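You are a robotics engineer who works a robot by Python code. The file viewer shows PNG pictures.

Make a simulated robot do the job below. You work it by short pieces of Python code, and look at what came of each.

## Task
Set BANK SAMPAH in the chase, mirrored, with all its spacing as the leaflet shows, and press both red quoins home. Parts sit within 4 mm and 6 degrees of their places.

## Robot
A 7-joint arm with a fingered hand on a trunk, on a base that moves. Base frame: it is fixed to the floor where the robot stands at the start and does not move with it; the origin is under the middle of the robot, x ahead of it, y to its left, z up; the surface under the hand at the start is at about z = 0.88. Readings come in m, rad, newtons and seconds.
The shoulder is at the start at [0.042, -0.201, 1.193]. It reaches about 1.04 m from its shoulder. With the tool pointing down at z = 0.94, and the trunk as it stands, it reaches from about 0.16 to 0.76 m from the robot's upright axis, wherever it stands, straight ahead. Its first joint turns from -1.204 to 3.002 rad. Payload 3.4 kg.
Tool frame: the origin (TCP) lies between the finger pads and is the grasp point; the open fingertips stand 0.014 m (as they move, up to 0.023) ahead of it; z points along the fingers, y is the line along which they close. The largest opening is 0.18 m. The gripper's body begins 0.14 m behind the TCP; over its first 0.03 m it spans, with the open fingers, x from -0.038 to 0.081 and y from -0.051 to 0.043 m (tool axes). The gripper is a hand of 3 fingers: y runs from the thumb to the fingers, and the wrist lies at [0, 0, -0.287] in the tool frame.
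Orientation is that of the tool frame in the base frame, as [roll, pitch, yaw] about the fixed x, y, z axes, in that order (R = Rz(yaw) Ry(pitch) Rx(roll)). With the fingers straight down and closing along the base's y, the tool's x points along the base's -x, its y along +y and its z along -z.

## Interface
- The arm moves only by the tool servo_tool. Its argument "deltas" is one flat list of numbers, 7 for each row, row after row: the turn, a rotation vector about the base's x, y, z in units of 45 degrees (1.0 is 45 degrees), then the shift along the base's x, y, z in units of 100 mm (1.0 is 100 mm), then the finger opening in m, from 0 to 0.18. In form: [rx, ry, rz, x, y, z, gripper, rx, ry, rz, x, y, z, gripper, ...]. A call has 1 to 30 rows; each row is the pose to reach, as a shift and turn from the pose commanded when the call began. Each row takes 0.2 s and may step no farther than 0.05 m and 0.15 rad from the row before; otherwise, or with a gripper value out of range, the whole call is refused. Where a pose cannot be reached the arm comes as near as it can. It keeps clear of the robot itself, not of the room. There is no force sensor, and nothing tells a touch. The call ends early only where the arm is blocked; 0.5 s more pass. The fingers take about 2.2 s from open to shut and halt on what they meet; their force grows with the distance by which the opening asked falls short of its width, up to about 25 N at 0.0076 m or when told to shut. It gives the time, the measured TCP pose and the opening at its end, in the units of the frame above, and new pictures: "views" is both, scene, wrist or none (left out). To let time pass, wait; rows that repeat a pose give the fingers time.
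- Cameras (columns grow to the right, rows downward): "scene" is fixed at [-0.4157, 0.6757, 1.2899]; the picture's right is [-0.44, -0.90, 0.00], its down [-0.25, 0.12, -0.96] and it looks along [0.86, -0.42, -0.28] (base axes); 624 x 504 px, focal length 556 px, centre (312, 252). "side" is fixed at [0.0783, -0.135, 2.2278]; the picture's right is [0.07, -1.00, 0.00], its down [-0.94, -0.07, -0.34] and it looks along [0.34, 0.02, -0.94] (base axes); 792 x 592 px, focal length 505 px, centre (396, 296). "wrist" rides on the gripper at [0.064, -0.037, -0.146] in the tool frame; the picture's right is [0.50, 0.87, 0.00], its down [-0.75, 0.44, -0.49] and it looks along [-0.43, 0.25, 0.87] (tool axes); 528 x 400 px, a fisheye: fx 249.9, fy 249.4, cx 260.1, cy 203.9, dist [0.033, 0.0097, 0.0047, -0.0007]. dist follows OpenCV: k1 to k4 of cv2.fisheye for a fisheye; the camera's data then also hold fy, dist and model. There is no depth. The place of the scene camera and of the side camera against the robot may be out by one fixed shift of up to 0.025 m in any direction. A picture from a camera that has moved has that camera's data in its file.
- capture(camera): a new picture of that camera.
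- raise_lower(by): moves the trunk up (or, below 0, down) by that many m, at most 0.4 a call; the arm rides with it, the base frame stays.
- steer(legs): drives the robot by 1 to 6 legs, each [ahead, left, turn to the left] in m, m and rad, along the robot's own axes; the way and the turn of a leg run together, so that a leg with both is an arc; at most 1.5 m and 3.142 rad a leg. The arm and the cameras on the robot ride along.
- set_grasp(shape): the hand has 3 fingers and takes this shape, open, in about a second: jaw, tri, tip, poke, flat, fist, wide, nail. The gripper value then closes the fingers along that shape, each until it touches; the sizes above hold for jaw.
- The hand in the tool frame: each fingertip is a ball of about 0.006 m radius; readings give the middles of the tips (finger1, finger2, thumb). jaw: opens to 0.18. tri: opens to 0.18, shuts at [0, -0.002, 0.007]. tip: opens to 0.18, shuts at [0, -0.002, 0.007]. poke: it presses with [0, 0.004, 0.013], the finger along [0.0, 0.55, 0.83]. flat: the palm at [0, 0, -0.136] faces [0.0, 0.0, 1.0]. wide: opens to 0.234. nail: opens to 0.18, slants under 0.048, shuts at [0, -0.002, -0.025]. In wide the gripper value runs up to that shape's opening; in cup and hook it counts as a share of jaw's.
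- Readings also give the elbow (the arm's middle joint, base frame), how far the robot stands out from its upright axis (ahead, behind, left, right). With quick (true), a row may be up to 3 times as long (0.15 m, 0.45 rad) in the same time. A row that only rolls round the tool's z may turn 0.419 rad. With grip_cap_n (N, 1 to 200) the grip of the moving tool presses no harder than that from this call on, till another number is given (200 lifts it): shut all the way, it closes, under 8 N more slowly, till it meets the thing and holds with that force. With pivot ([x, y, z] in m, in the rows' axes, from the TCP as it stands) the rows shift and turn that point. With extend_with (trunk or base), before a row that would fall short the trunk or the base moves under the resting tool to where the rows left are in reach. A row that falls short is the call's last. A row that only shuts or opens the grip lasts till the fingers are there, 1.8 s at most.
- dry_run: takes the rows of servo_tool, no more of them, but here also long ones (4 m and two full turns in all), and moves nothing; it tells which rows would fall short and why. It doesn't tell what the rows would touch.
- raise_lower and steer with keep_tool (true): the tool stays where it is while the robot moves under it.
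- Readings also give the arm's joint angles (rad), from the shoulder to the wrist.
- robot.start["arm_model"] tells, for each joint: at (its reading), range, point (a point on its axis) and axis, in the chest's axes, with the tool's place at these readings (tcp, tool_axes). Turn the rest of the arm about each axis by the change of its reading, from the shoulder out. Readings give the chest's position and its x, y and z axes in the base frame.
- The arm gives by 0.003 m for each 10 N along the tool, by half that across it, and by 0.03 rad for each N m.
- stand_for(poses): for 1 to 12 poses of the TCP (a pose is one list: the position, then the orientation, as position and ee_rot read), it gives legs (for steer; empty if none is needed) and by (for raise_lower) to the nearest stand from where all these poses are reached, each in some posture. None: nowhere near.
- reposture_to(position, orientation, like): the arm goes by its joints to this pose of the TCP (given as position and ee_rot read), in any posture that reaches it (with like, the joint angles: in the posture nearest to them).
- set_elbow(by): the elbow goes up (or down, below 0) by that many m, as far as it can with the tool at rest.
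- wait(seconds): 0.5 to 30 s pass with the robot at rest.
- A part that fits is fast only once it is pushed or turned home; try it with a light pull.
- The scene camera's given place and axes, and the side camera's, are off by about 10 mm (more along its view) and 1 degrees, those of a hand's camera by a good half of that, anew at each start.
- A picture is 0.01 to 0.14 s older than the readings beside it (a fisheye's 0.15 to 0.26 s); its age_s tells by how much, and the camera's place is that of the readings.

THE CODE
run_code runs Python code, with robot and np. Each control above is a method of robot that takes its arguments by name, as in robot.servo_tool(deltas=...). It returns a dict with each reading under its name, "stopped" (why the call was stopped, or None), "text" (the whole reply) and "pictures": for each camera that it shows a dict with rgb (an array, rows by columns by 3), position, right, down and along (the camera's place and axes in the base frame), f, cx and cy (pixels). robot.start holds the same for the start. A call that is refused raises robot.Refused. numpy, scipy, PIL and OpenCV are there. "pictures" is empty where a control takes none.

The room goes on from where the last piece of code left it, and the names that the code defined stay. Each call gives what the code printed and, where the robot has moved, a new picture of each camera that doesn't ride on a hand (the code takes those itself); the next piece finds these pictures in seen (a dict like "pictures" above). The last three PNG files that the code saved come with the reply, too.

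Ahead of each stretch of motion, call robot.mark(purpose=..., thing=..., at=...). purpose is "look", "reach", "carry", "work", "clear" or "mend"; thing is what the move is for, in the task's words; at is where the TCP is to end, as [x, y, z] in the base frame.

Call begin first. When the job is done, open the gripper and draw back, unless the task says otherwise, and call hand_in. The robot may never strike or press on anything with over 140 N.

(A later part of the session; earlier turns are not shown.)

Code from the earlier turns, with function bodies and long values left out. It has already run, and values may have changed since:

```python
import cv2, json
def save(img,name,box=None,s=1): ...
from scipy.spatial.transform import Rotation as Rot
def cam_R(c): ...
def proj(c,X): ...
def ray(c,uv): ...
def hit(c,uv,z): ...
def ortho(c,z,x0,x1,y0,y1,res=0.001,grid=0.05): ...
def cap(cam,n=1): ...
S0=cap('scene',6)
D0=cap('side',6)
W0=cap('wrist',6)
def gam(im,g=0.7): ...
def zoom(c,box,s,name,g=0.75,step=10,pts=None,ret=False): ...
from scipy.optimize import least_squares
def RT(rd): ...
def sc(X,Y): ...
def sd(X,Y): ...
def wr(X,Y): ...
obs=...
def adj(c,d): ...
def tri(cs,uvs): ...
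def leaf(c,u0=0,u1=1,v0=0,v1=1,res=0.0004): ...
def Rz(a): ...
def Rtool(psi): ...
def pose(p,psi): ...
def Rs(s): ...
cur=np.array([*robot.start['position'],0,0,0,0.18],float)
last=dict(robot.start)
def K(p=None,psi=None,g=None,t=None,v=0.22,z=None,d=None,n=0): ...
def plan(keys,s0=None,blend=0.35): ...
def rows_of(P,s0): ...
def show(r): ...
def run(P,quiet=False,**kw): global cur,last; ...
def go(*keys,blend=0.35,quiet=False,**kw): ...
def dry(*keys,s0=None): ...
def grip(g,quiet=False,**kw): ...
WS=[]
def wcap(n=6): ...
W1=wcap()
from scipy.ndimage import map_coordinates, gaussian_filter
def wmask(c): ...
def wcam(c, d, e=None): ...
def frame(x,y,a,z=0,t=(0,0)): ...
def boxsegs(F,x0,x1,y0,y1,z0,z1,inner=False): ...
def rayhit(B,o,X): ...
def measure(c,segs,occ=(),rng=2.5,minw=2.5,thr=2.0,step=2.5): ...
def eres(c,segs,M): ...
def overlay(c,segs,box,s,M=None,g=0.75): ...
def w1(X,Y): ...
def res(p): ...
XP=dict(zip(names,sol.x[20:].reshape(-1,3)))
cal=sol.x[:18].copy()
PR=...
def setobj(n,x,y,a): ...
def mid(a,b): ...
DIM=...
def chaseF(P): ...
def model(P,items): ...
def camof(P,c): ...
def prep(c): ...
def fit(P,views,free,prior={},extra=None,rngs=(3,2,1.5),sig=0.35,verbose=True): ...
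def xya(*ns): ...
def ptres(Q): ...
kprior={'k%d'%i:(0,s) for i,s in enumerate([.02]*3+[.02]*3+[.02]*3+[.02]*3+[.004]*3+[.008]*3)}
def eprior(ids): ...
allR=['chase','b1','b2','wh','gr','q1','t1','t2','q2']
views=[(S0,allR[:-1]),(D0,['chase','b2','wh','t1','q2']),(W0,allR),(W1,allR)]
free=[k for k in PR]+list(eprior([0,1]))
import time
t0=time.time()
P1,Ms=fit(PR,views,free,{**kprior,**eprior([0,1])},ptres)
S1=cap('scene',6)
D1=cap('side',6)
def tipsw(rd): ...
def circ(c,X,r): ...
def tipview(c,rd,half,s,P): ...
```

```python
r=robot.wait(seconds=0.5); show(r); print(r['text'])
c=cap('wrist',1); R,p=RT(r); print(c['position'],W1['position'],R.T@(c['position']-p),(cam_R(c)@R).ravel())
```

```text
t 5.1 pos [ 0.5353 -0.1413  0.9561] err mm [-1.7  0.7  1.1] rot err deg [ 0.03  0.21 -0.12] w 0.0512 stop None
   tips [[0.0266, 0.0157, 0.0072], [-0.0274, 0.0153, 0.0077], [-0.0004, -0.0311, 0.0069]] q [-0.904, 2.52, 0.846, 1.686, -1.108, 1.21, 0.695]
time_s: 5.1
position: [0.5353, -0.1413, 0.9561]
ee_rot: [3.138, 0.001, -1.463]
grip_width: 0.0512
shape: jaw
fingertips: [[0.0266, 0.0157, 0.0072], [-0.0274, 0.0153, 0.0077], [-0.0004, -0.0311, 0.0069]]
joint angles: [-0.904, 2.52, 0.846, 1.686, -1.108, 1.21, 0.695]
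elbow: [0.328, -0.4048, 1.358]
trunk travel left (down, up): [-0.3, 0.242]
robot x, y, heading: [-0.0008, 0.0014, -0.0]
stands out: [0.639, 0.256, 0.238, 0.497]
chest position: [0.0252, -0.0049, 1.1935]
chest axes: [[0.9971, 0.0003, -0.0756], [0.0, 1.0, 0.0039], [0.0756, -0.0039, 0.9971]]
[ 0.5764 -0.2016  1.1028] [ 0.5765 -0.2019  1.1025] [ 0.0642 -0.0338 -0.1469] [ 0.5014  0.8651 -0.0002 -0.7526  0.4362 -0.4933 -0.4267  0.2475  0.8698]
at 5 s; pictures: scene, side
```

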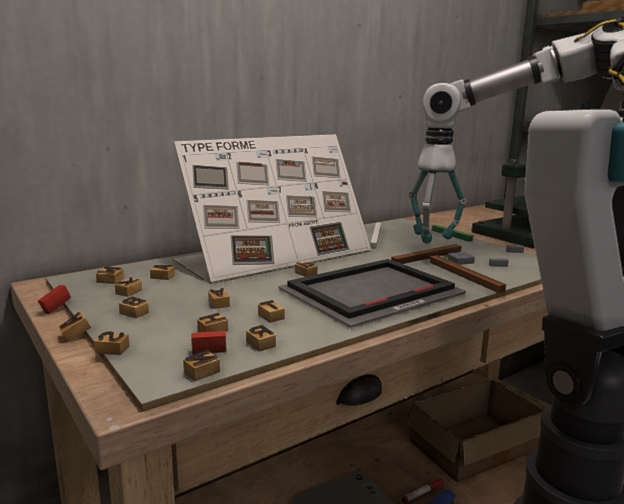

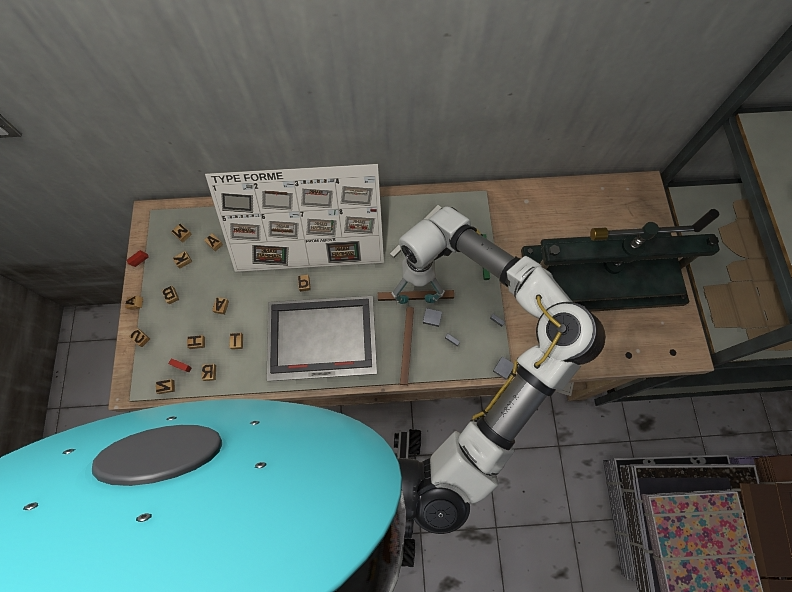

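```python
sa=0.492; ca_=np.sqrt(1-sa*sa); e1=np.array([-np.sqrt(3)/2,0.5,0]); ez=np.array([0,0,1.])
MR=np.array([[0.5,np.sqrt(3)/2,0],ca_*e1-sa*ez,sa*e1+ca_*ez]); MP=np.array([0.0641,-0.037,-0.1462])
def toolcam(c,k):
    d=dict(c); d.update(position=MP.copy(),right=MR[0],down=MR[1],along=MR[2]); return adj(d,k)
def pic_pose(c):
    U,_,Vt=np.linalg.svd(cam_R(c).T@MR); R=U@Vt; return R,c['position']-R@MP
def devs(c):
    Rc=Rs(c['cmd']); out=[]
    for R,p in (RT(c['rd']),pic_pose(c)): out.append(np.r_[p-c['cmd'][:3],Rot.from_matrix(R@Rc.T).as_rotvec()])
    return np.array(out)
for c in WS: print(np.round(devs(c)*1e3,1))
# fingertip cap outline fit (support function of a rounded cylinder)
def capgeo(c,i,dr,dz,tl):
    r=c['cmd'][6]/2+0.006; az=np.radians([30,150,270][i]); u=np.array([np.cos(az),np.sin(az),0])
    return u*(r+dr)+ez*(0.0072+dz), u*np.sin(tl)+ez*np.cos(tl)
def capsil(cam,C,ax,a,b,l,n=48):
    v=C-cam['position']; v/=np.linalg.norm(v); e=np.cross(v,[1,0,0.]);e/=np.linalg.norm(e);f=np.cross(v,e); out=[]
    for th in np.linspace(0,2*np.pi,n,endpoint=False):
        m0=np.cos(th)*e+np.sin(th)*f; m=m0.copy()
        for _ in range(4):
            mp=m-(m@ax)*ax; X=C+a*mp/np.linalg.norm(mp)+b*m-(l*ax if m@ax<0 else 0)
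            d=X-cam['position'];d/=np.linalg.norm(d); m=m0-(m0@d)*d; m/=np.linalg.norm(m)
        uv=proj(cam,X); nn=proj(cam,X+m*1e-4)-uv; out.append([*uv,*(nn/np.linalg.norm(nn)),m@ax])
    return np.array(out)
def capfit(cs,x):
    for rng in (6,4,2,2):
        Mq=[]
        for j,c in enumerate(cs):
            im=gaussian_filter(c['rgb'].astype(float),(0.6,0.6,0)); cam=toolcam(c,x[:6]); tl=(im[...,1]+im[...,2])/2-im[...,0]
            for i in range(3):
                S=capsil(cam,*capgeo(c,i,*x[9+3*j:12+3*j]),*x[6:9]); ss=np.arange(-rng,rng+.01,0.25)
                for n,s in enumerate(S):
                    if s[4]<-0.15: continue
                    q=s[:2]+ss[:,None]*s[2:4]; pr=map_coordinates(im[...,0],[q[:,1],q[:,0]],order=1); g=np.gradient(gaussian_filter(pr,2)); k=np.argmax(g)
                    if 0<k<len(g)-1 and g[k]>1.5: Mq.append((j,i,n,*q[k],*s[2:4]))
        Mq=np.array(Mq)
        def f(x):
            r=[]
            for j,c in enumerate(cs):
                cam=toolcam(c,x[:6])
                for i in range(3):
                    m=Mq[(Mq[:,0]==j)&(Mq[:,1]==i)]; S=capsil(cam,*capgeo(c,i,*x[9+3*j:12+3*j]),*x[6:9])
                    r+=list(((S[m[:,2].astype(int),:2]-m[:,3:5])*m[:,5:7]).sum(1)/0.6)
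            return np.r_[r,x[:3]/0.004,x[3:6]/0.008,(x[8]-0.012)/0.001]
        s=least_squares(f,x,loss='soft_l1',x_scale=0.002,max_nfev=10); x=s.x
    return x,s,Mq
x0=np.r_[-0.003,-0.003,0,0.004,0,0, 0.003,0.008,0.012, 0.004,-0.003,0.0, 0.005,-0.002,-0.5]
xc,s,Mq=capfit(WS,x0); print(xc,np.sqrt(np.diag(np.linalg.inv(s.jac.T@s.jac))),np.median(np.abs(s.fun)))
ims=[]
for j,c in enumerate(WS):
    cam=toolcam(c,xc[:6]); pts=np.vstack([capsil(cam,*capgeo(c,i,*xc[9+3*j:12+3*j]),*xc[6:9])[:,:2] for i in range(3)])
    ims.append(zoom(c,(100,90,440,320),4,None,pts=pts,ret=True))
save(ims[0],'a.png');save(ims[1],'b.png')
```

```text
[[ 0.   0.   0.   2.6 -1.   0.6]
 [-0.9  0.5  0.7  3.4  0.9 -1.8]]
[[-1.6  0.4  0.8  0.6  3.7 -2.2]
 [-5.   0.   1.6  1.7  4.7 -0.6]]
[-0.002  -0.0015 -0.      0.0095 -0.0037  0.004  -0.0006  0.0121  0.0123  0.0039 -0.0023  0.15    0.0069  0.0012 -0.4109] [0.0038 0.0024 0.004  0.004  0.0031 0.0011 0.0012 0.0015 0.001  0.0061 0.0099 0.0256 0.0024 0.0101 0.0253] 0.4342085335503197
at 5 s; pictures: a.png, b.png
```

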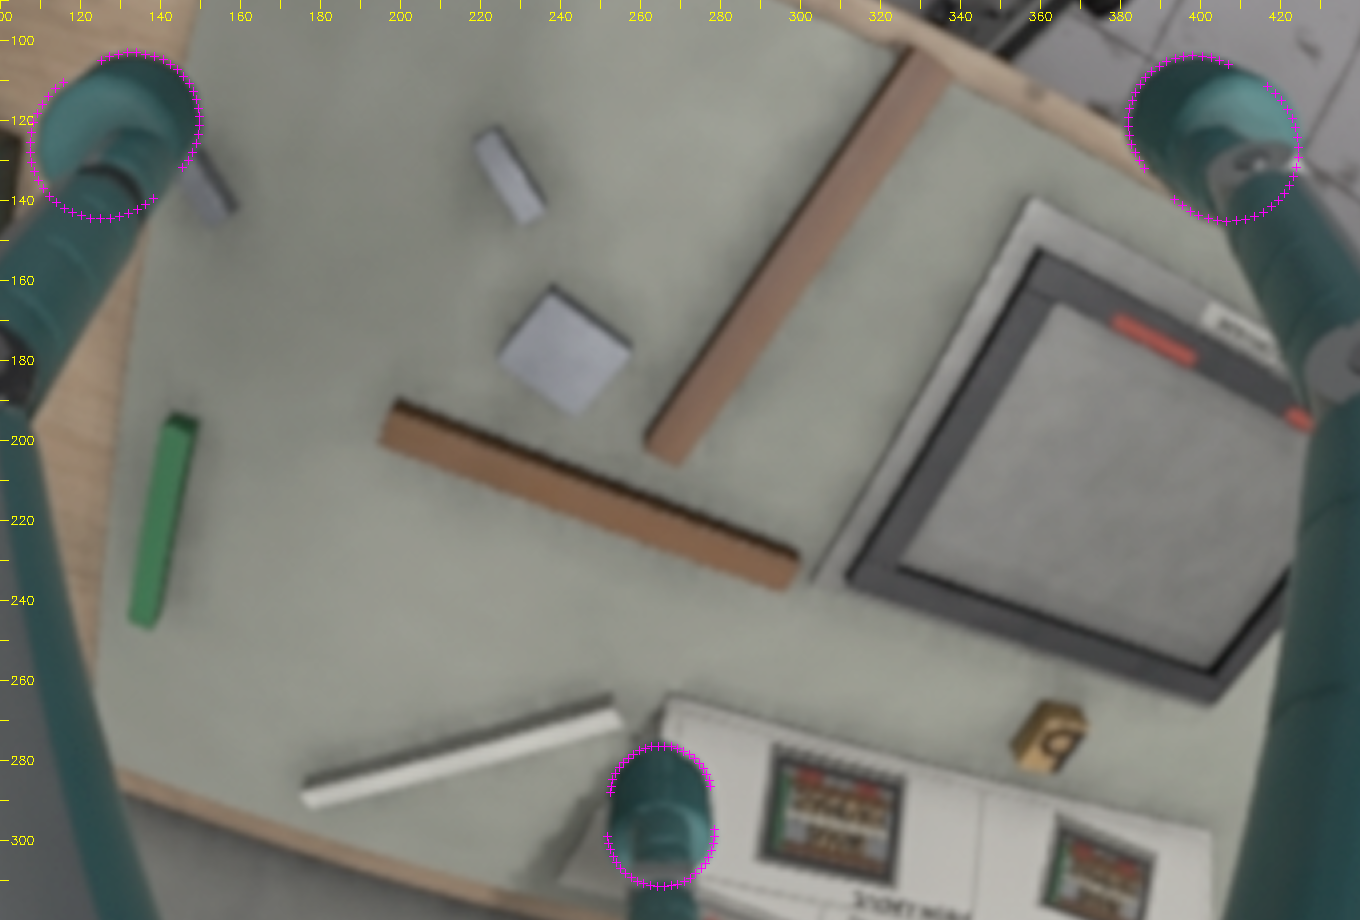

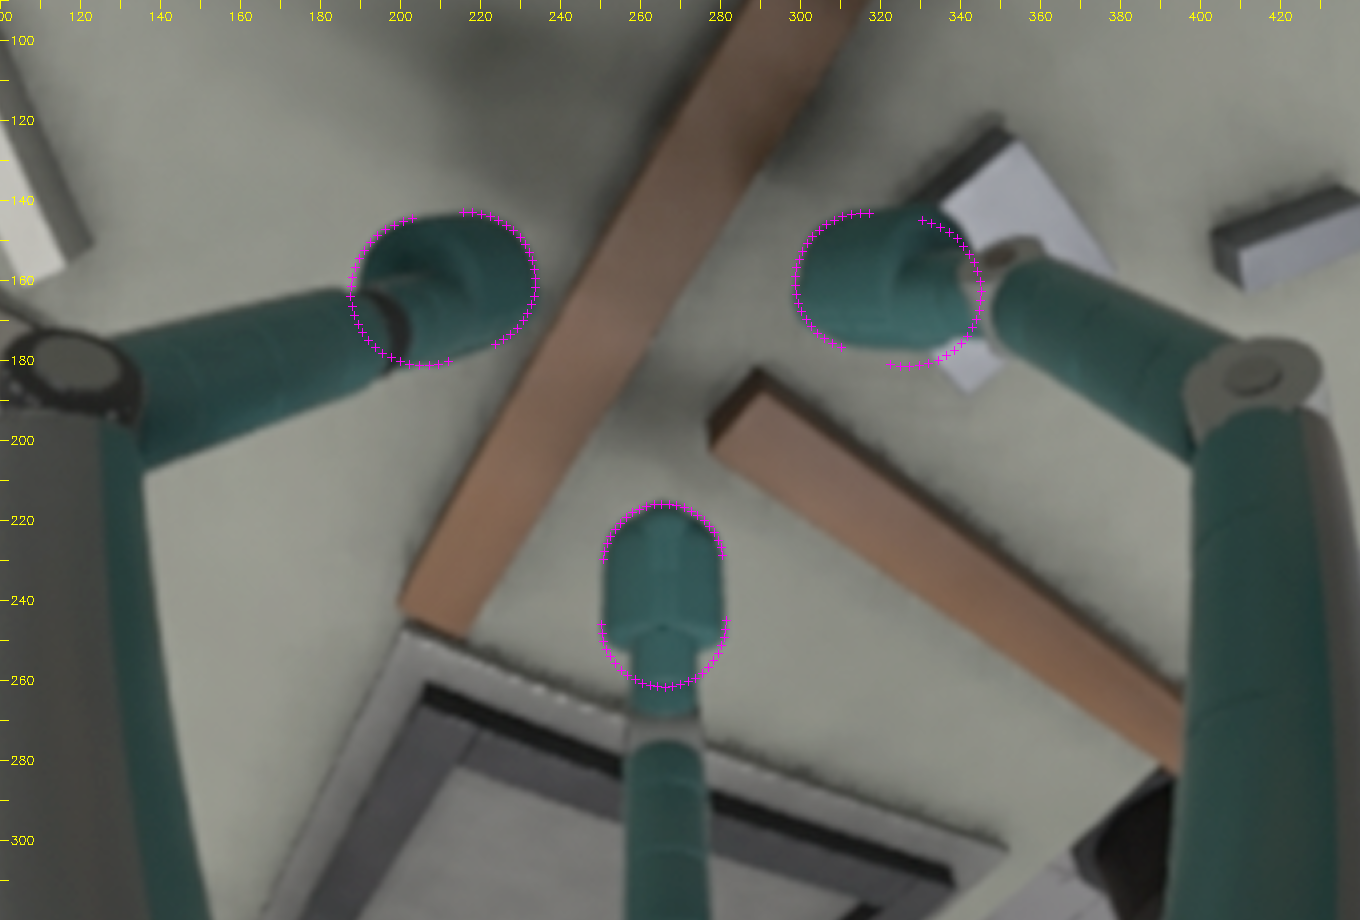

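```python
covk=np.linalg.inv(s.jac.T@s.jac)[:6,:6]; Lk=np.linalg.cholesky(np.linalg.inv(covk+np.diag([1e-7]*3+[1e-6]*3))).T; kcap=xc[:6].copy()
def toolpose(P,c):
    e=np.array([P.get('e%d_%d'%(c['id'],j),c['e0'][j]) for j in range(6)])
    return Rot.from_rotvec(e[3:]).as_matrix()@Rs(c['cmd']),c['cmd'][:3]+e[:3]
def camof(P,c):
    k=np.array([P['k%d'%i] for i in range(18)])
    if c.get('model')=='fisheye':
        R,p=toolpose(P,c); Rm=Rot.from_rotvec(k[15:18]).as_matrix(); d=dict(c)
        d.update(position=p+R@(MP+k[12:15]),right=R@Rm@MR[0],down=R@Rm@MR[1],along=R@Rm@MR[2]); return d
    return adj(c,k[:6] if c['cx']==312 else k[6:12])
BIAS=np.array([-0.0012,0.0002,0.0007,0,0,0])
def sete0(c): c['e0']=devs(c).mean(0)*np.array([.65]*3+[.85]*3)+BIAS*0.35
for c in WS: sete0(c)
def wcap(n=6):
    c=cap('wrist',n); c['rd']={k:v for k,v in last.items() if k not in('pictures','text')}; c['cmd']=cur.copy(); c['id']=len(WS); sete0(c); WS.append(c); prep(c); print('view',c['id'],np.round(devs(c)*1e3,1).tolist()); return c
def eprior(ids,sp=0.0008,sr=0.0015): return {'e%d_%d'%(i,j):(WS[i]['e0'][j],sp if j<3 else sr) for i in ids for j in range(6)}
def withe(P,ids):
    P=dict(P)
    for k,(m,_) in eprior(ids).items(): P.setdefault(k,m)
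    return P
def model(P,items):
    segs=[];occ=[]
    for n in items:
        if n=='chase':
            F=chaseF(P); H,Wd,t=P['cH'],P['cW'],P['ct']
            segs+=boxsegs(F,-H,0,-Wd,0,P['zf'],P['zt'],inner=True)+boxsegs(F,-H-t,t,-Wd-t,t,P['zf'],P['zt'])
            for lo,hi in (((0,-Wd-t),(t,t)),((-H-t,-Wd-t),(-H,t)),((-H,0),(0,t)),((-H,-Wd-t),(0,-Wd))): occ.append((F,(*lo,P['zf']),(*hi,P['zt'])))
        else:
            a,b,h=[P[k] for k in DIM[n]]; F=objF(P,n)
            segs+=boxsegs(F,-a/2,a/2,-b/2,b/2,0,h); occ.append((F,(-a/2,-b/2,0),(a/2,b/2,h)))
    return segs,occ
INCH=set()
def objF(P,n): return frame(P[n+'x'],P[n+'y'],P[n+'a_'],P.get(n+'z',P['zf'] if n in INCH else P['zm']),(P.get(n+'t0',0),P.get(n+'t1',0)))
def mountres(Q): return Lk@(np.array([Q['k%d'%i] for i in range(12,18)])-kcap)
kprior={'k%d'%i:(0,0.02) for i in range(12)}
P2={k:v for k,v in P1.items() if k[0]!='e' and k not in('pf','pn','ps')}; P2['gw']=0.016; P2['gry']+=0.002
for i in range(6): P2['k%d'%(12+i)]=kcap[i]
P2=withe(P2,[0,1])
views=[(S0,allR[:-1]),(D0,['chase','b2','wh','t1','q2']),(D1,['chase','b2','q1','t1','t2']),(W0,allR),(W1,allR)]
P2,Ms=fit(P2,views,list(P2),{**kprior,**eprior([0,1])},lambda Q:np.r_[ptres(Q),mountres(Q)],rngs=(4,2.5,1.5),sig=0.5)
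for c in WS: print(np.array([P2['e%d_%d'%(c['id'],j)] for j in range(6)])*1e3)
```

```text
n [685, 232, 217, 586, 682] med px [0.09, 0.16, 0.17, 0.12, 0.1]
zm 0.8925(0.0039), cx 0.4692(0.0009), cy 0.2274(0.0018), ca 7.7257(0.1041), cW 0.2285(0.0011), cH 0.1520(0.0007), ct 0.0177(0.0001), zf 0.9012(0.0038), zt 0.9116(0.0038), h 0.0150(0.0002), bL 0.2090(0.0010), bw 0.0200(0.0001), ww 0.0141(0.0001), gL 0.1334(0.0015), gw 0.0103(0.0013), qa 0.0393(0.0003), qb 0.0429(0.0003), tw 0.0118(0.0002), tL 0.0396(0.0004), b1x 0.5412(0.0007), b1y -0.1413(0.0008), b1a_ 96.0128(0.1106), b2x 0.3994(0.0007), b2y -0.1265(0.0008), b2a_ -0.9100(0.1077), whx 0.7365(0.0015), why -0.1306(0.0009), wha_ -37.7375(0.1206), grx 0.6708(0.0014), gry -0.3310(0.0015), gra_ 5.6128(0.3746), q1x 0.4817(0.0006), q1y -0.1898(0.0009), q1a_ -9.6612(0.4098), t1x 0.4228(0.0007), t1y -0.2459(0.0010), t1a_ 58.7268(0.5171), t2x 0.4867(0.0008), t2y -0.3639(0.0015), t2a_ 57.3674(1.5130), q2x 0.3599(0.0009), q2y -0.3839(0.0015), q2a_ -27.9370(0.7728), k0 -0.0062(0.0044), k1 0.0066(0.0042), k2 -0.0187(0.0037), k3 -0.0121(0.0006), k4 0.0139(0.0007), k5 -0.0349(0.0019), k6 0.0055(0.0045), k7 0.0077(0.0036), k8 -0.0174(0.0059), k9 0.0033(0.0026), k10 0.0152(0.0032), k11 0.0013(0.0018), k12 -0.0025(0.0010), k13 -0.0021(0.0007), k14 -0.0015(0.0035), k15 0.0053(0.0012), k16 -0.0009(0.0011), k17 0.0027(0.0012)
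[-0.6451  0.4706  0.6039  4.041   2.1897  0.8154]
[-2.6181 -0.0603  0.9486  2.9749  2.6854 -2.0987]
at 5 s; pictures: none, as the robot has not moved
```

```python
tgt=[0.5386,-0.1419,0.9065]
robot.mark(purpose='reach',thing='brown head bar',at=tgt)
r=go(K([0.5386,-0.1419,0.925],96.1,0.042,v=0.08),K(tgt,v=0.035))
W2=wcap(); S2=cap('scene',4)
P2=withe(P2,[2])
Q,Ms=fit(P2,[(W2,['chase','b1','b2','wh','q1','t1'])],list(eprior([2])),eprior([2],0.003,0.003),rngs=(5,3,1.5))
print(np.array([Q['e2_%d'%j] for j in range(6)])*1e3)
save(overlay(camof(Q,W2),model(Q,allR)[0],(0,0,528,400),2.8,Ms[0]),'a.png')
save(tipview(S2,W2['rd'],28,13,P2),'b.png')
```

```text
t 6.9 pos [ 0.5366 -0.1393  0.921 ] err mm [-2.   2.6 14.5] rot err deg [0.02 0.32 0.08] w 0.0441 stop None
   tips [[0.0251, 0.0141, 0.0063], [-0.0221, 0.0144, 0.0067], [0.0001, -0.0278, 0.007]] q [-0.958, 2.546, 0.815, 1.667, -1.127, 1.147, 0.693]
time_s: 6.9
position: [0.5366, -0.1393, 0.921]
ee_rot: [3.136, 0.001, -1.463]
grip_width: 0.0441
shape: jaw
fingertips: [[0.0251, 0.0141, 0.0063], [-0.0221, 0.0144, 0.0067], [0.0001, -0.0278, 0.007]]
joint angles: [-0.958, 2.546, 0.815, 1.667, -1.127, 1.147, 0.693]
elbow: [0.3391, -0.4005, 1.346]
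joints allow a turn about the tool's z of: [2.269, -3.665]
trunk travel left (down, up): [-0.3, 0.242]
robot x, y, heading: [-0.0009, 0.0014, -0.0]
stands out: [0.643, 0.256, 0.238, 0.488]
chest position: [0.0208, -0.0032, 1.1933]
chest axes: [[0.9974, 0.0002, -0.0717], [0.0, 1.0, 0.0031], [0.0717, -0.0031, 0.9974]]
Traceback (most recent call last):
  File "code15", line 4, in <module>
    r=go(K([0.5386,-0.1419,0.925],96.1,0.042,v=0.08),K(tgt,v=0.035))
  File "code7", line 39, in go
    def go(*keys,blend=0.35,quiet=False,**kw): return run(plan(keys,blend=blend),quiet=quiet,**kw)
                                                      ~~~^^^^^^^^^^^^^^^^^^^^^^^^^^^^^^^^^^^^^^^^^
  File "code7", line 36, in run
    show(r); print(r['text']); raise RuntimeError('short')
                               ^^^^^^^^^^^^^^^^^^^^^^^^^^^
RuntimeError: short
at 7 s; pictures: scene, side
```

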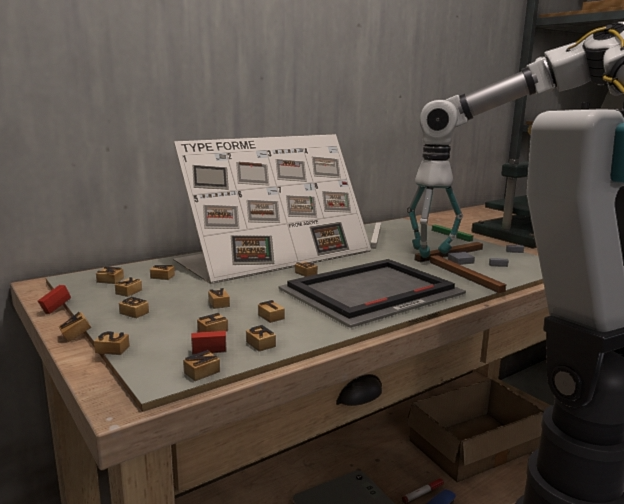

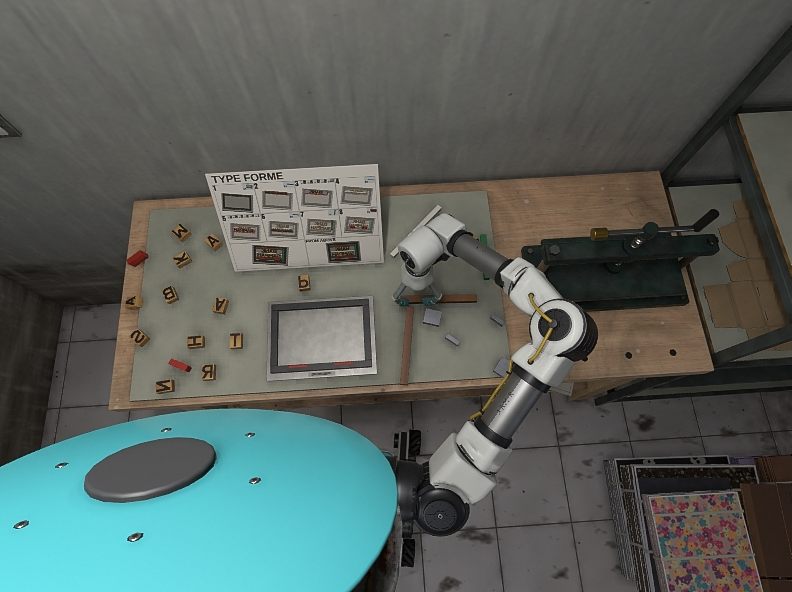

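```python
W2=wcap(); S2=cap('scene',4); D2=cap('side',4)
W2['e0']=devs(W2).mean(0); P2=withe(P2,[2])
zoom(W2,(0,0,528,400),2.8,'a.png',step=20)
save(tipview(S2,W2['rd'],45,12,P2),'b.png')
save(tipview(D2,W2['rd'],60,9,P2),'c.png')
```

```text
view 2 [[-2.0, 2.6, 14.5, 0.4, 5.7, 1.3], [-3.2, 3.0, 15.2, 1.3, 7.0, 2.9]]
at 7 s; pictures: a.png, b.png, c.png
```

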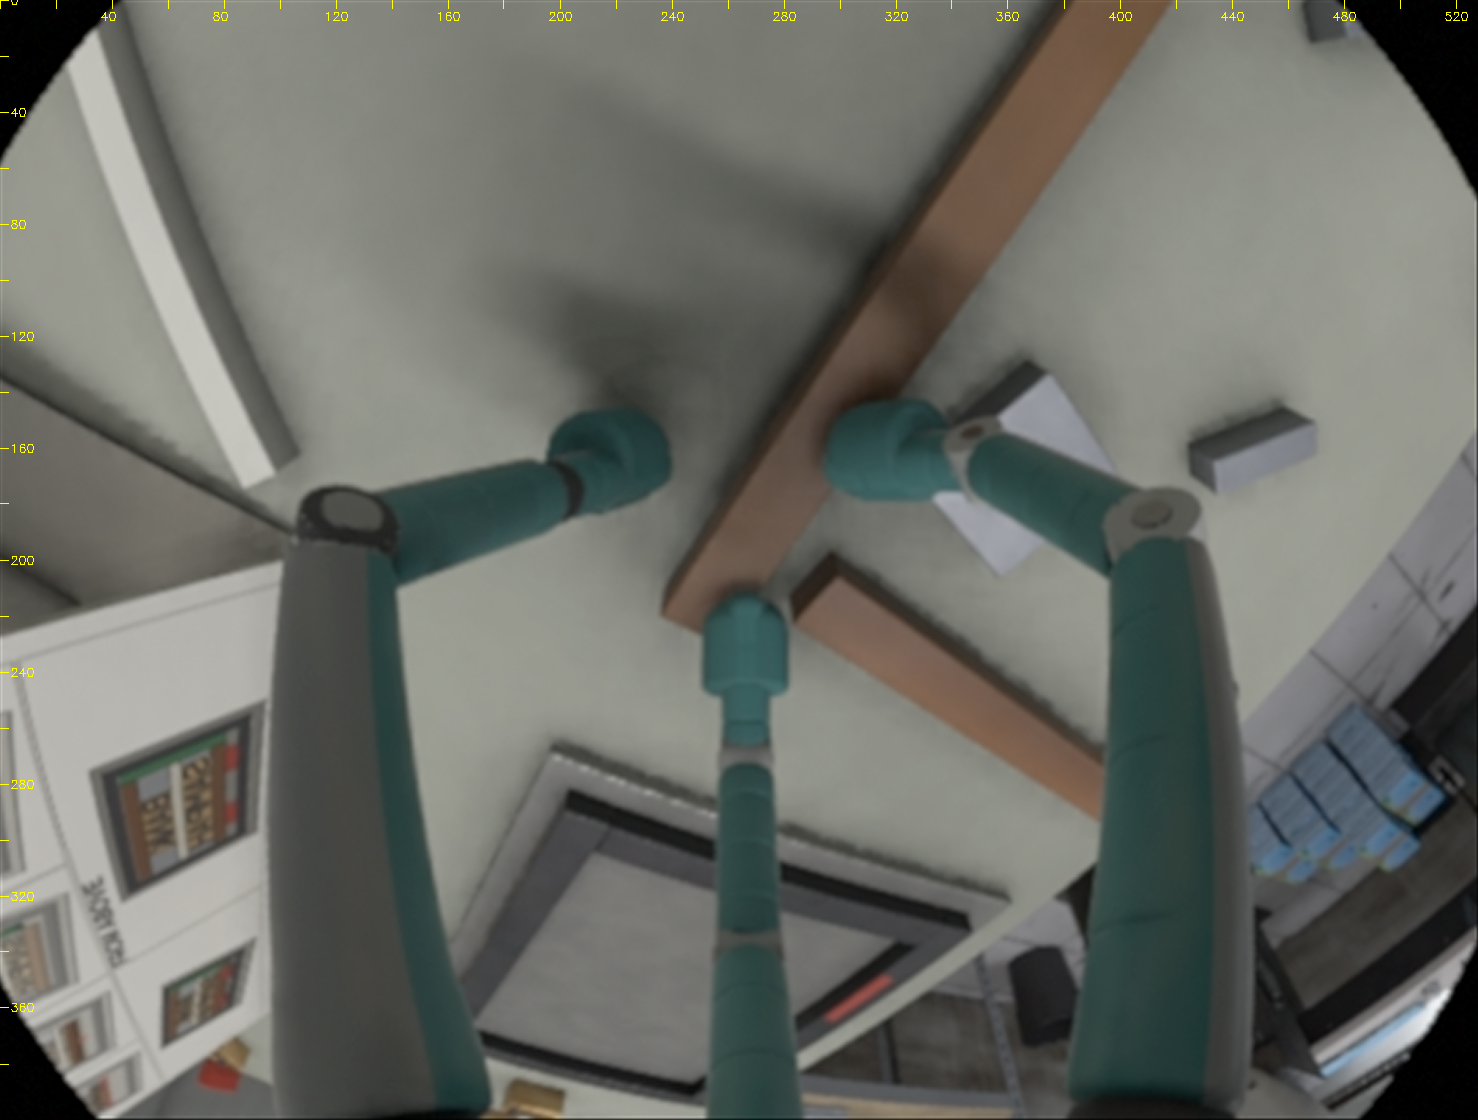

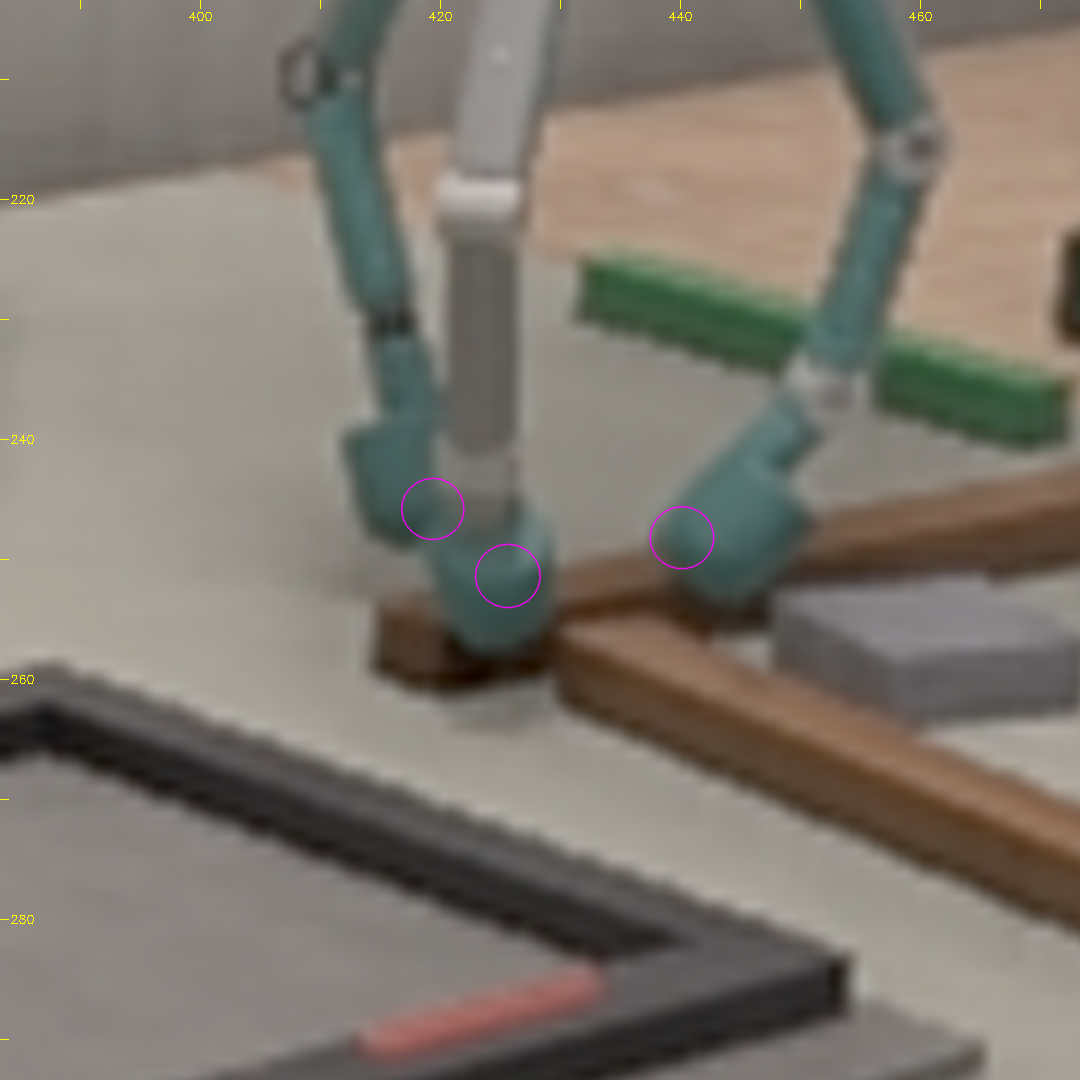

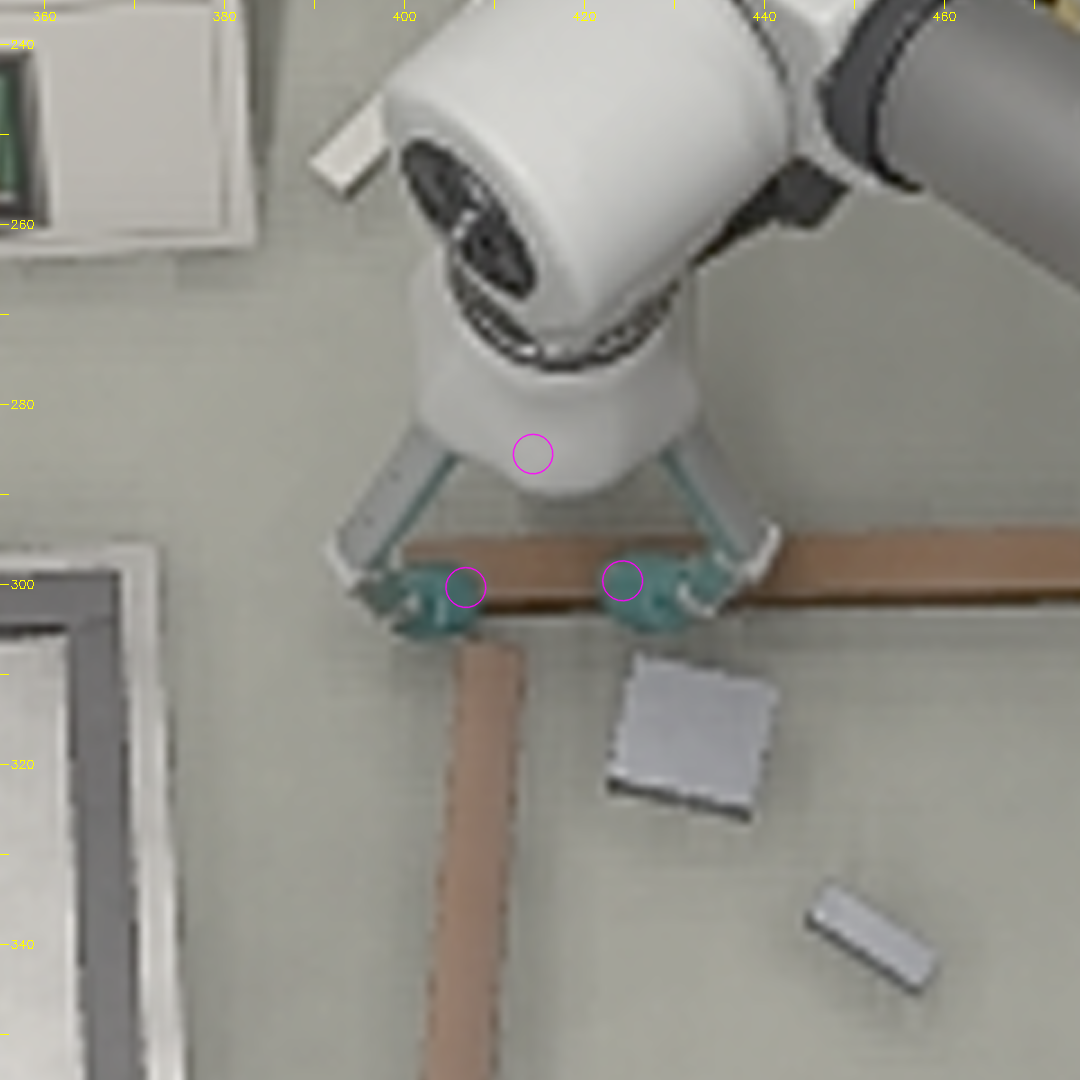

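```python
P3=dict(P2); P3['b1x']=0.532; P3['b1y']=-0.207; P3['b1a_']=96
Q,Ms=fit(P3,[(W2,['chase','b2','wh','q1','t1'])],list(eprior([2])),eprior([2],0.002,0.002),rngs=(5,3,1.5))
print(np.array([Q['e2_%d'%j] for j in range(6)])*1e3)
c=camof(Q,W2); zb=Q['zm']+Q['h']
pa,pb,pc=hit(c,np.array([[661,612],[1075,0],[1172,0]])/2.8,zb); print(pa,pb,pc)
d=(pa-pb)[:2]; d/=np.linalg.norm(d); ctr=pa[:2]-d*Q['bL']/2+np.array([-d[1],d[0]])*0.01
Q['b1x'],Q['b1y'],Q['b1a_']=ctr[0],ctr[1],np.degrees(np.arctan2(d[1],d[0]))
Q,Ms=fit(Q,[(W2,['b1']),(D2,['b1'])],xya('b1'),rngs=(4,2,1.5))
R,p=toolpose(Q,W2); T=np.array(W2['rd']['fingertips'])@R.T+p; F=objF(Q,'b1'); print('tips in bar frame',(T-F[1])@F[0])
save(overlay(camof(Q,W2),model(Q,allR)[0],(0,0,528,400),2.8,Ms[0]),'a.png')
save(overlay(camof(Q,D2),model(Q,allR)[0],(260,190,530,400),5),'b.png')
```

```text
n [546] med px [0.09]

[-2.8062  2.7851 15.6137  1.5902  4.7533  1.6566]
[ 0.5355 -0.1002  0.9075] [ 0.5521 -0.2863  0.9075] [ 0.5348 -0.3062  0.9075]
n [88, 32] med px [0.33, 0.37]
b1x 0.5350(0.0000), b1y -0.2039(0.0001), b1a_ 95.4517(0.0415)
tips in bar frame [[ 0.0392  0.0068  0.0233]
 [ 0.0864  0.0077  0.023 ]
 [ 0.0647 -0.0347  0.0225]]
at 7 s; pictures: a.png, b.png
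```

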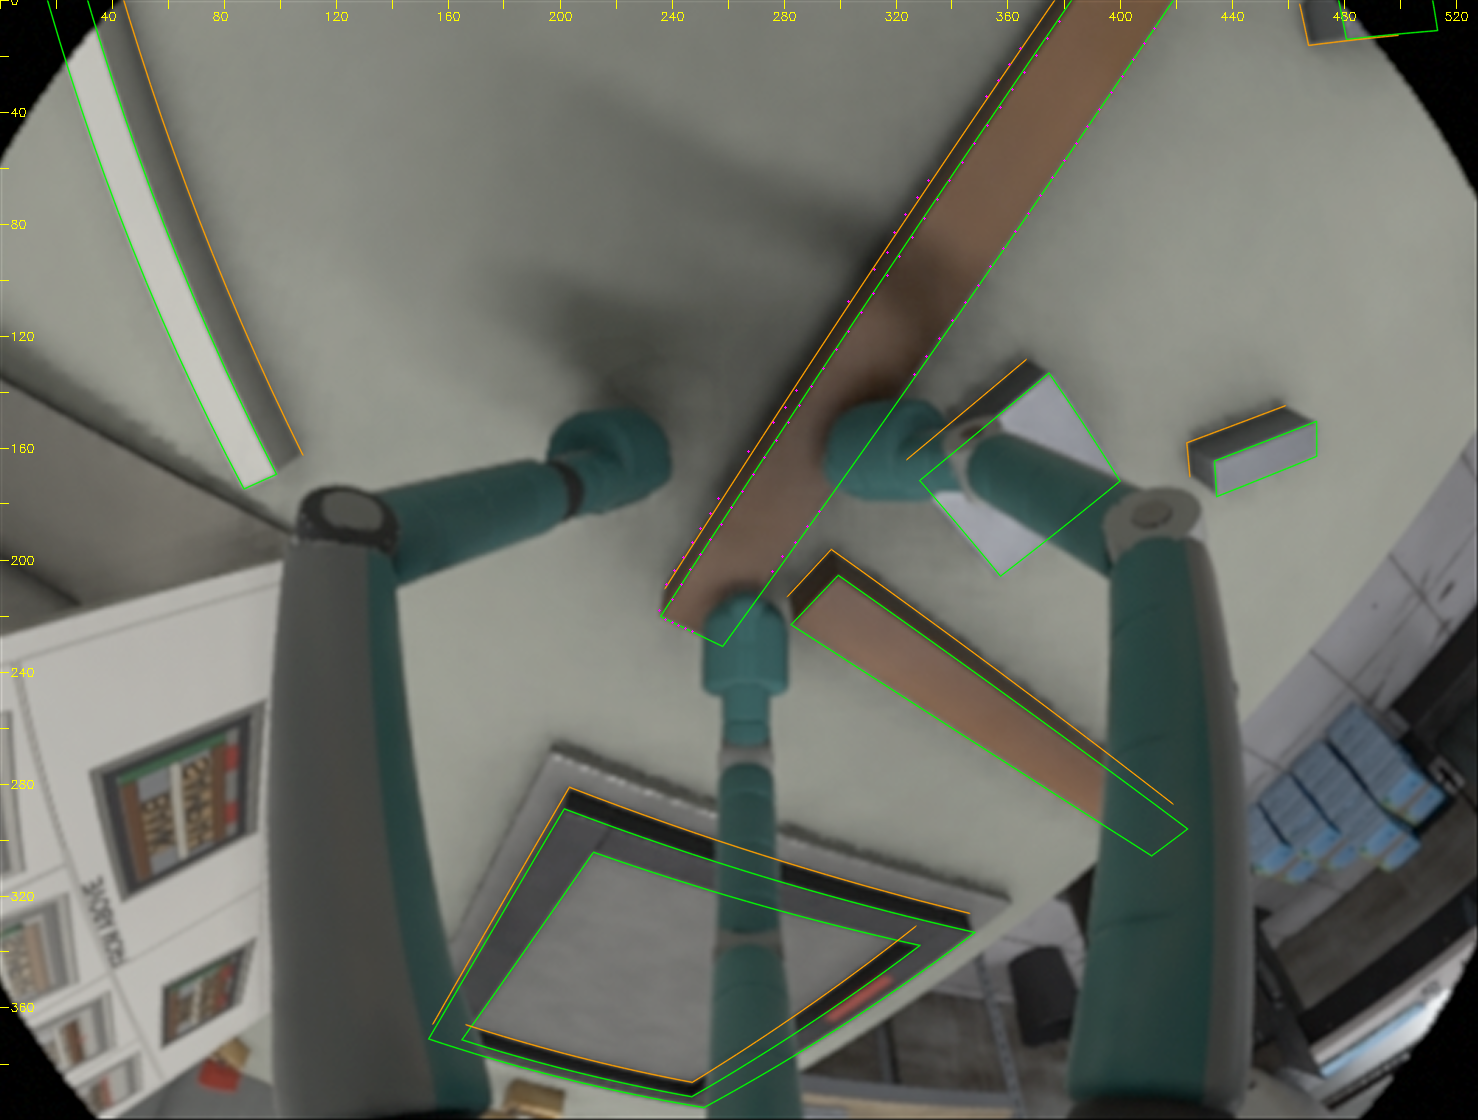

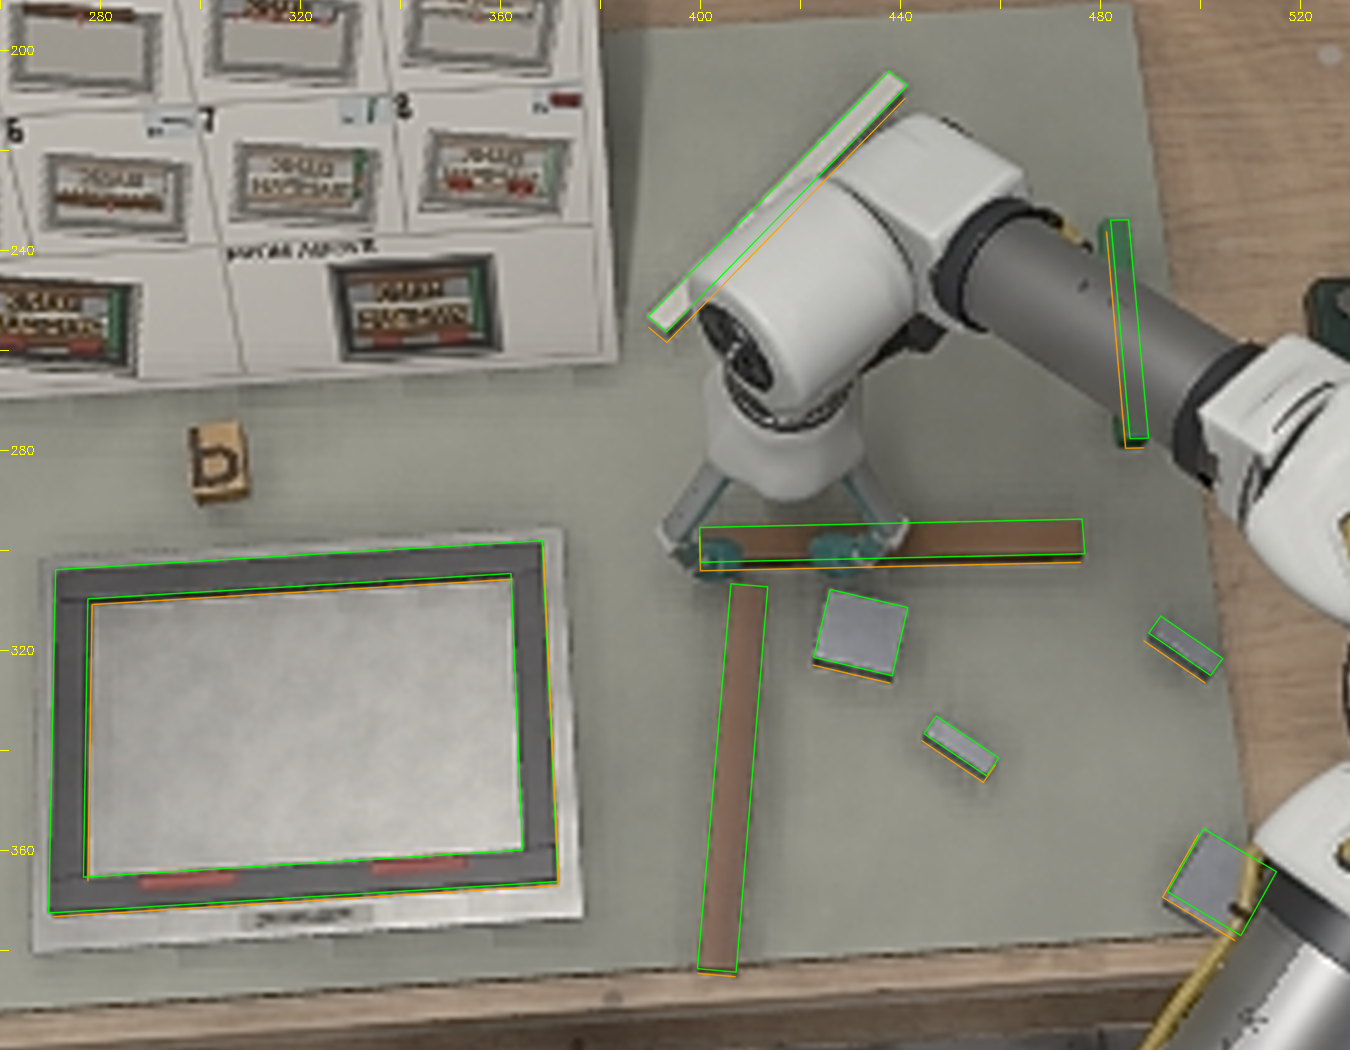

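```python
P3=Q
tgt=[0.5344,-0.2223,0.934]
robot.mark(purpose='mend',thing='brown head bar',at=tgt)
r=go(K(z=0.942,v=0.08),K([0.5344,-0.2223,0.942],95.6,0.044,v=0.15),K(tgt,v=0.06))
def locate(P,c,items,sp=0.0015,sr=0.002,rngs=(5,3,1.5),verbose=False):
    i=c['id']; P=withe(P,[i]); Q,Ms=fit(P,[(c,items)],list(eprior([i])),eprior([i],sp,sr),rngs=rngs,verbose=verbose)
    print('n',len(Ms[0]),'tool err mm/mrad',np.round(np.array([Q['e%d_%d'%(i,j)] for j in range(6)])*1e3,1)); return Q
def tipsin(P,c,n):
    R,p=toolpose(P,c); T=np.vstack([np.array(c['rd']['fingertips'])@R.T+p,p]); F=objF(P,n) if n!='chase' else chaseF(P); return np.round((T-F[1])@F[0]*1e3,1)
W3=wcap(); P3=locate(P3,W3,['chase','b2','wh','q1','t1','t2'])
P3,Ms=fit(P3,[(W3,['b1'])],xya('b1'),rngs=(4,2,1.5)); print(tipsin(P3,W3,'b1'))
save(overlay(camof(P3,W3),model(P3,allR)[0],(0,0,528,400),2.8,Ms[0]),'a.png')
```

```text
t 8.9 pos [ 0.5335 -0.2215  0.9367] err mm [-0.9  0.8  2.7] rot err deg [0.08 0.39 0.23] w 0.042 stop None
   tips [[0.0236, 0.0135, 0.0082], [-0.0234, 0.0142, 0.0083], [-0.0001, -0.0286, 0.0081]] q [-0.89, 2.361, 0.775, 1.703, -1.171, 1.211, 0.578]
view 3 [[-0.9, 0.8, 2.7, 1.3, 6.8, 4.1], [-2.7, 0.8, 2.3, 3.5, 5.3, 1.8]]
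n 545 tool err mm/mrad [-2.4  2.8  4.   4.4  4.5  2.4]
n [90] med px [0.23]
b1x 0.5349(0.0001), b1y -0.2036(0.0001), b1a_ 95.0566(0.0453)
[[-39.4  17.6  37.2]
 [  7.6  18.8  37.3]
 [-15.2 -24.2  37.3]
 [-15.6   4.3  45.5]]
at 9 s; pictures: scene, side, a.png
```

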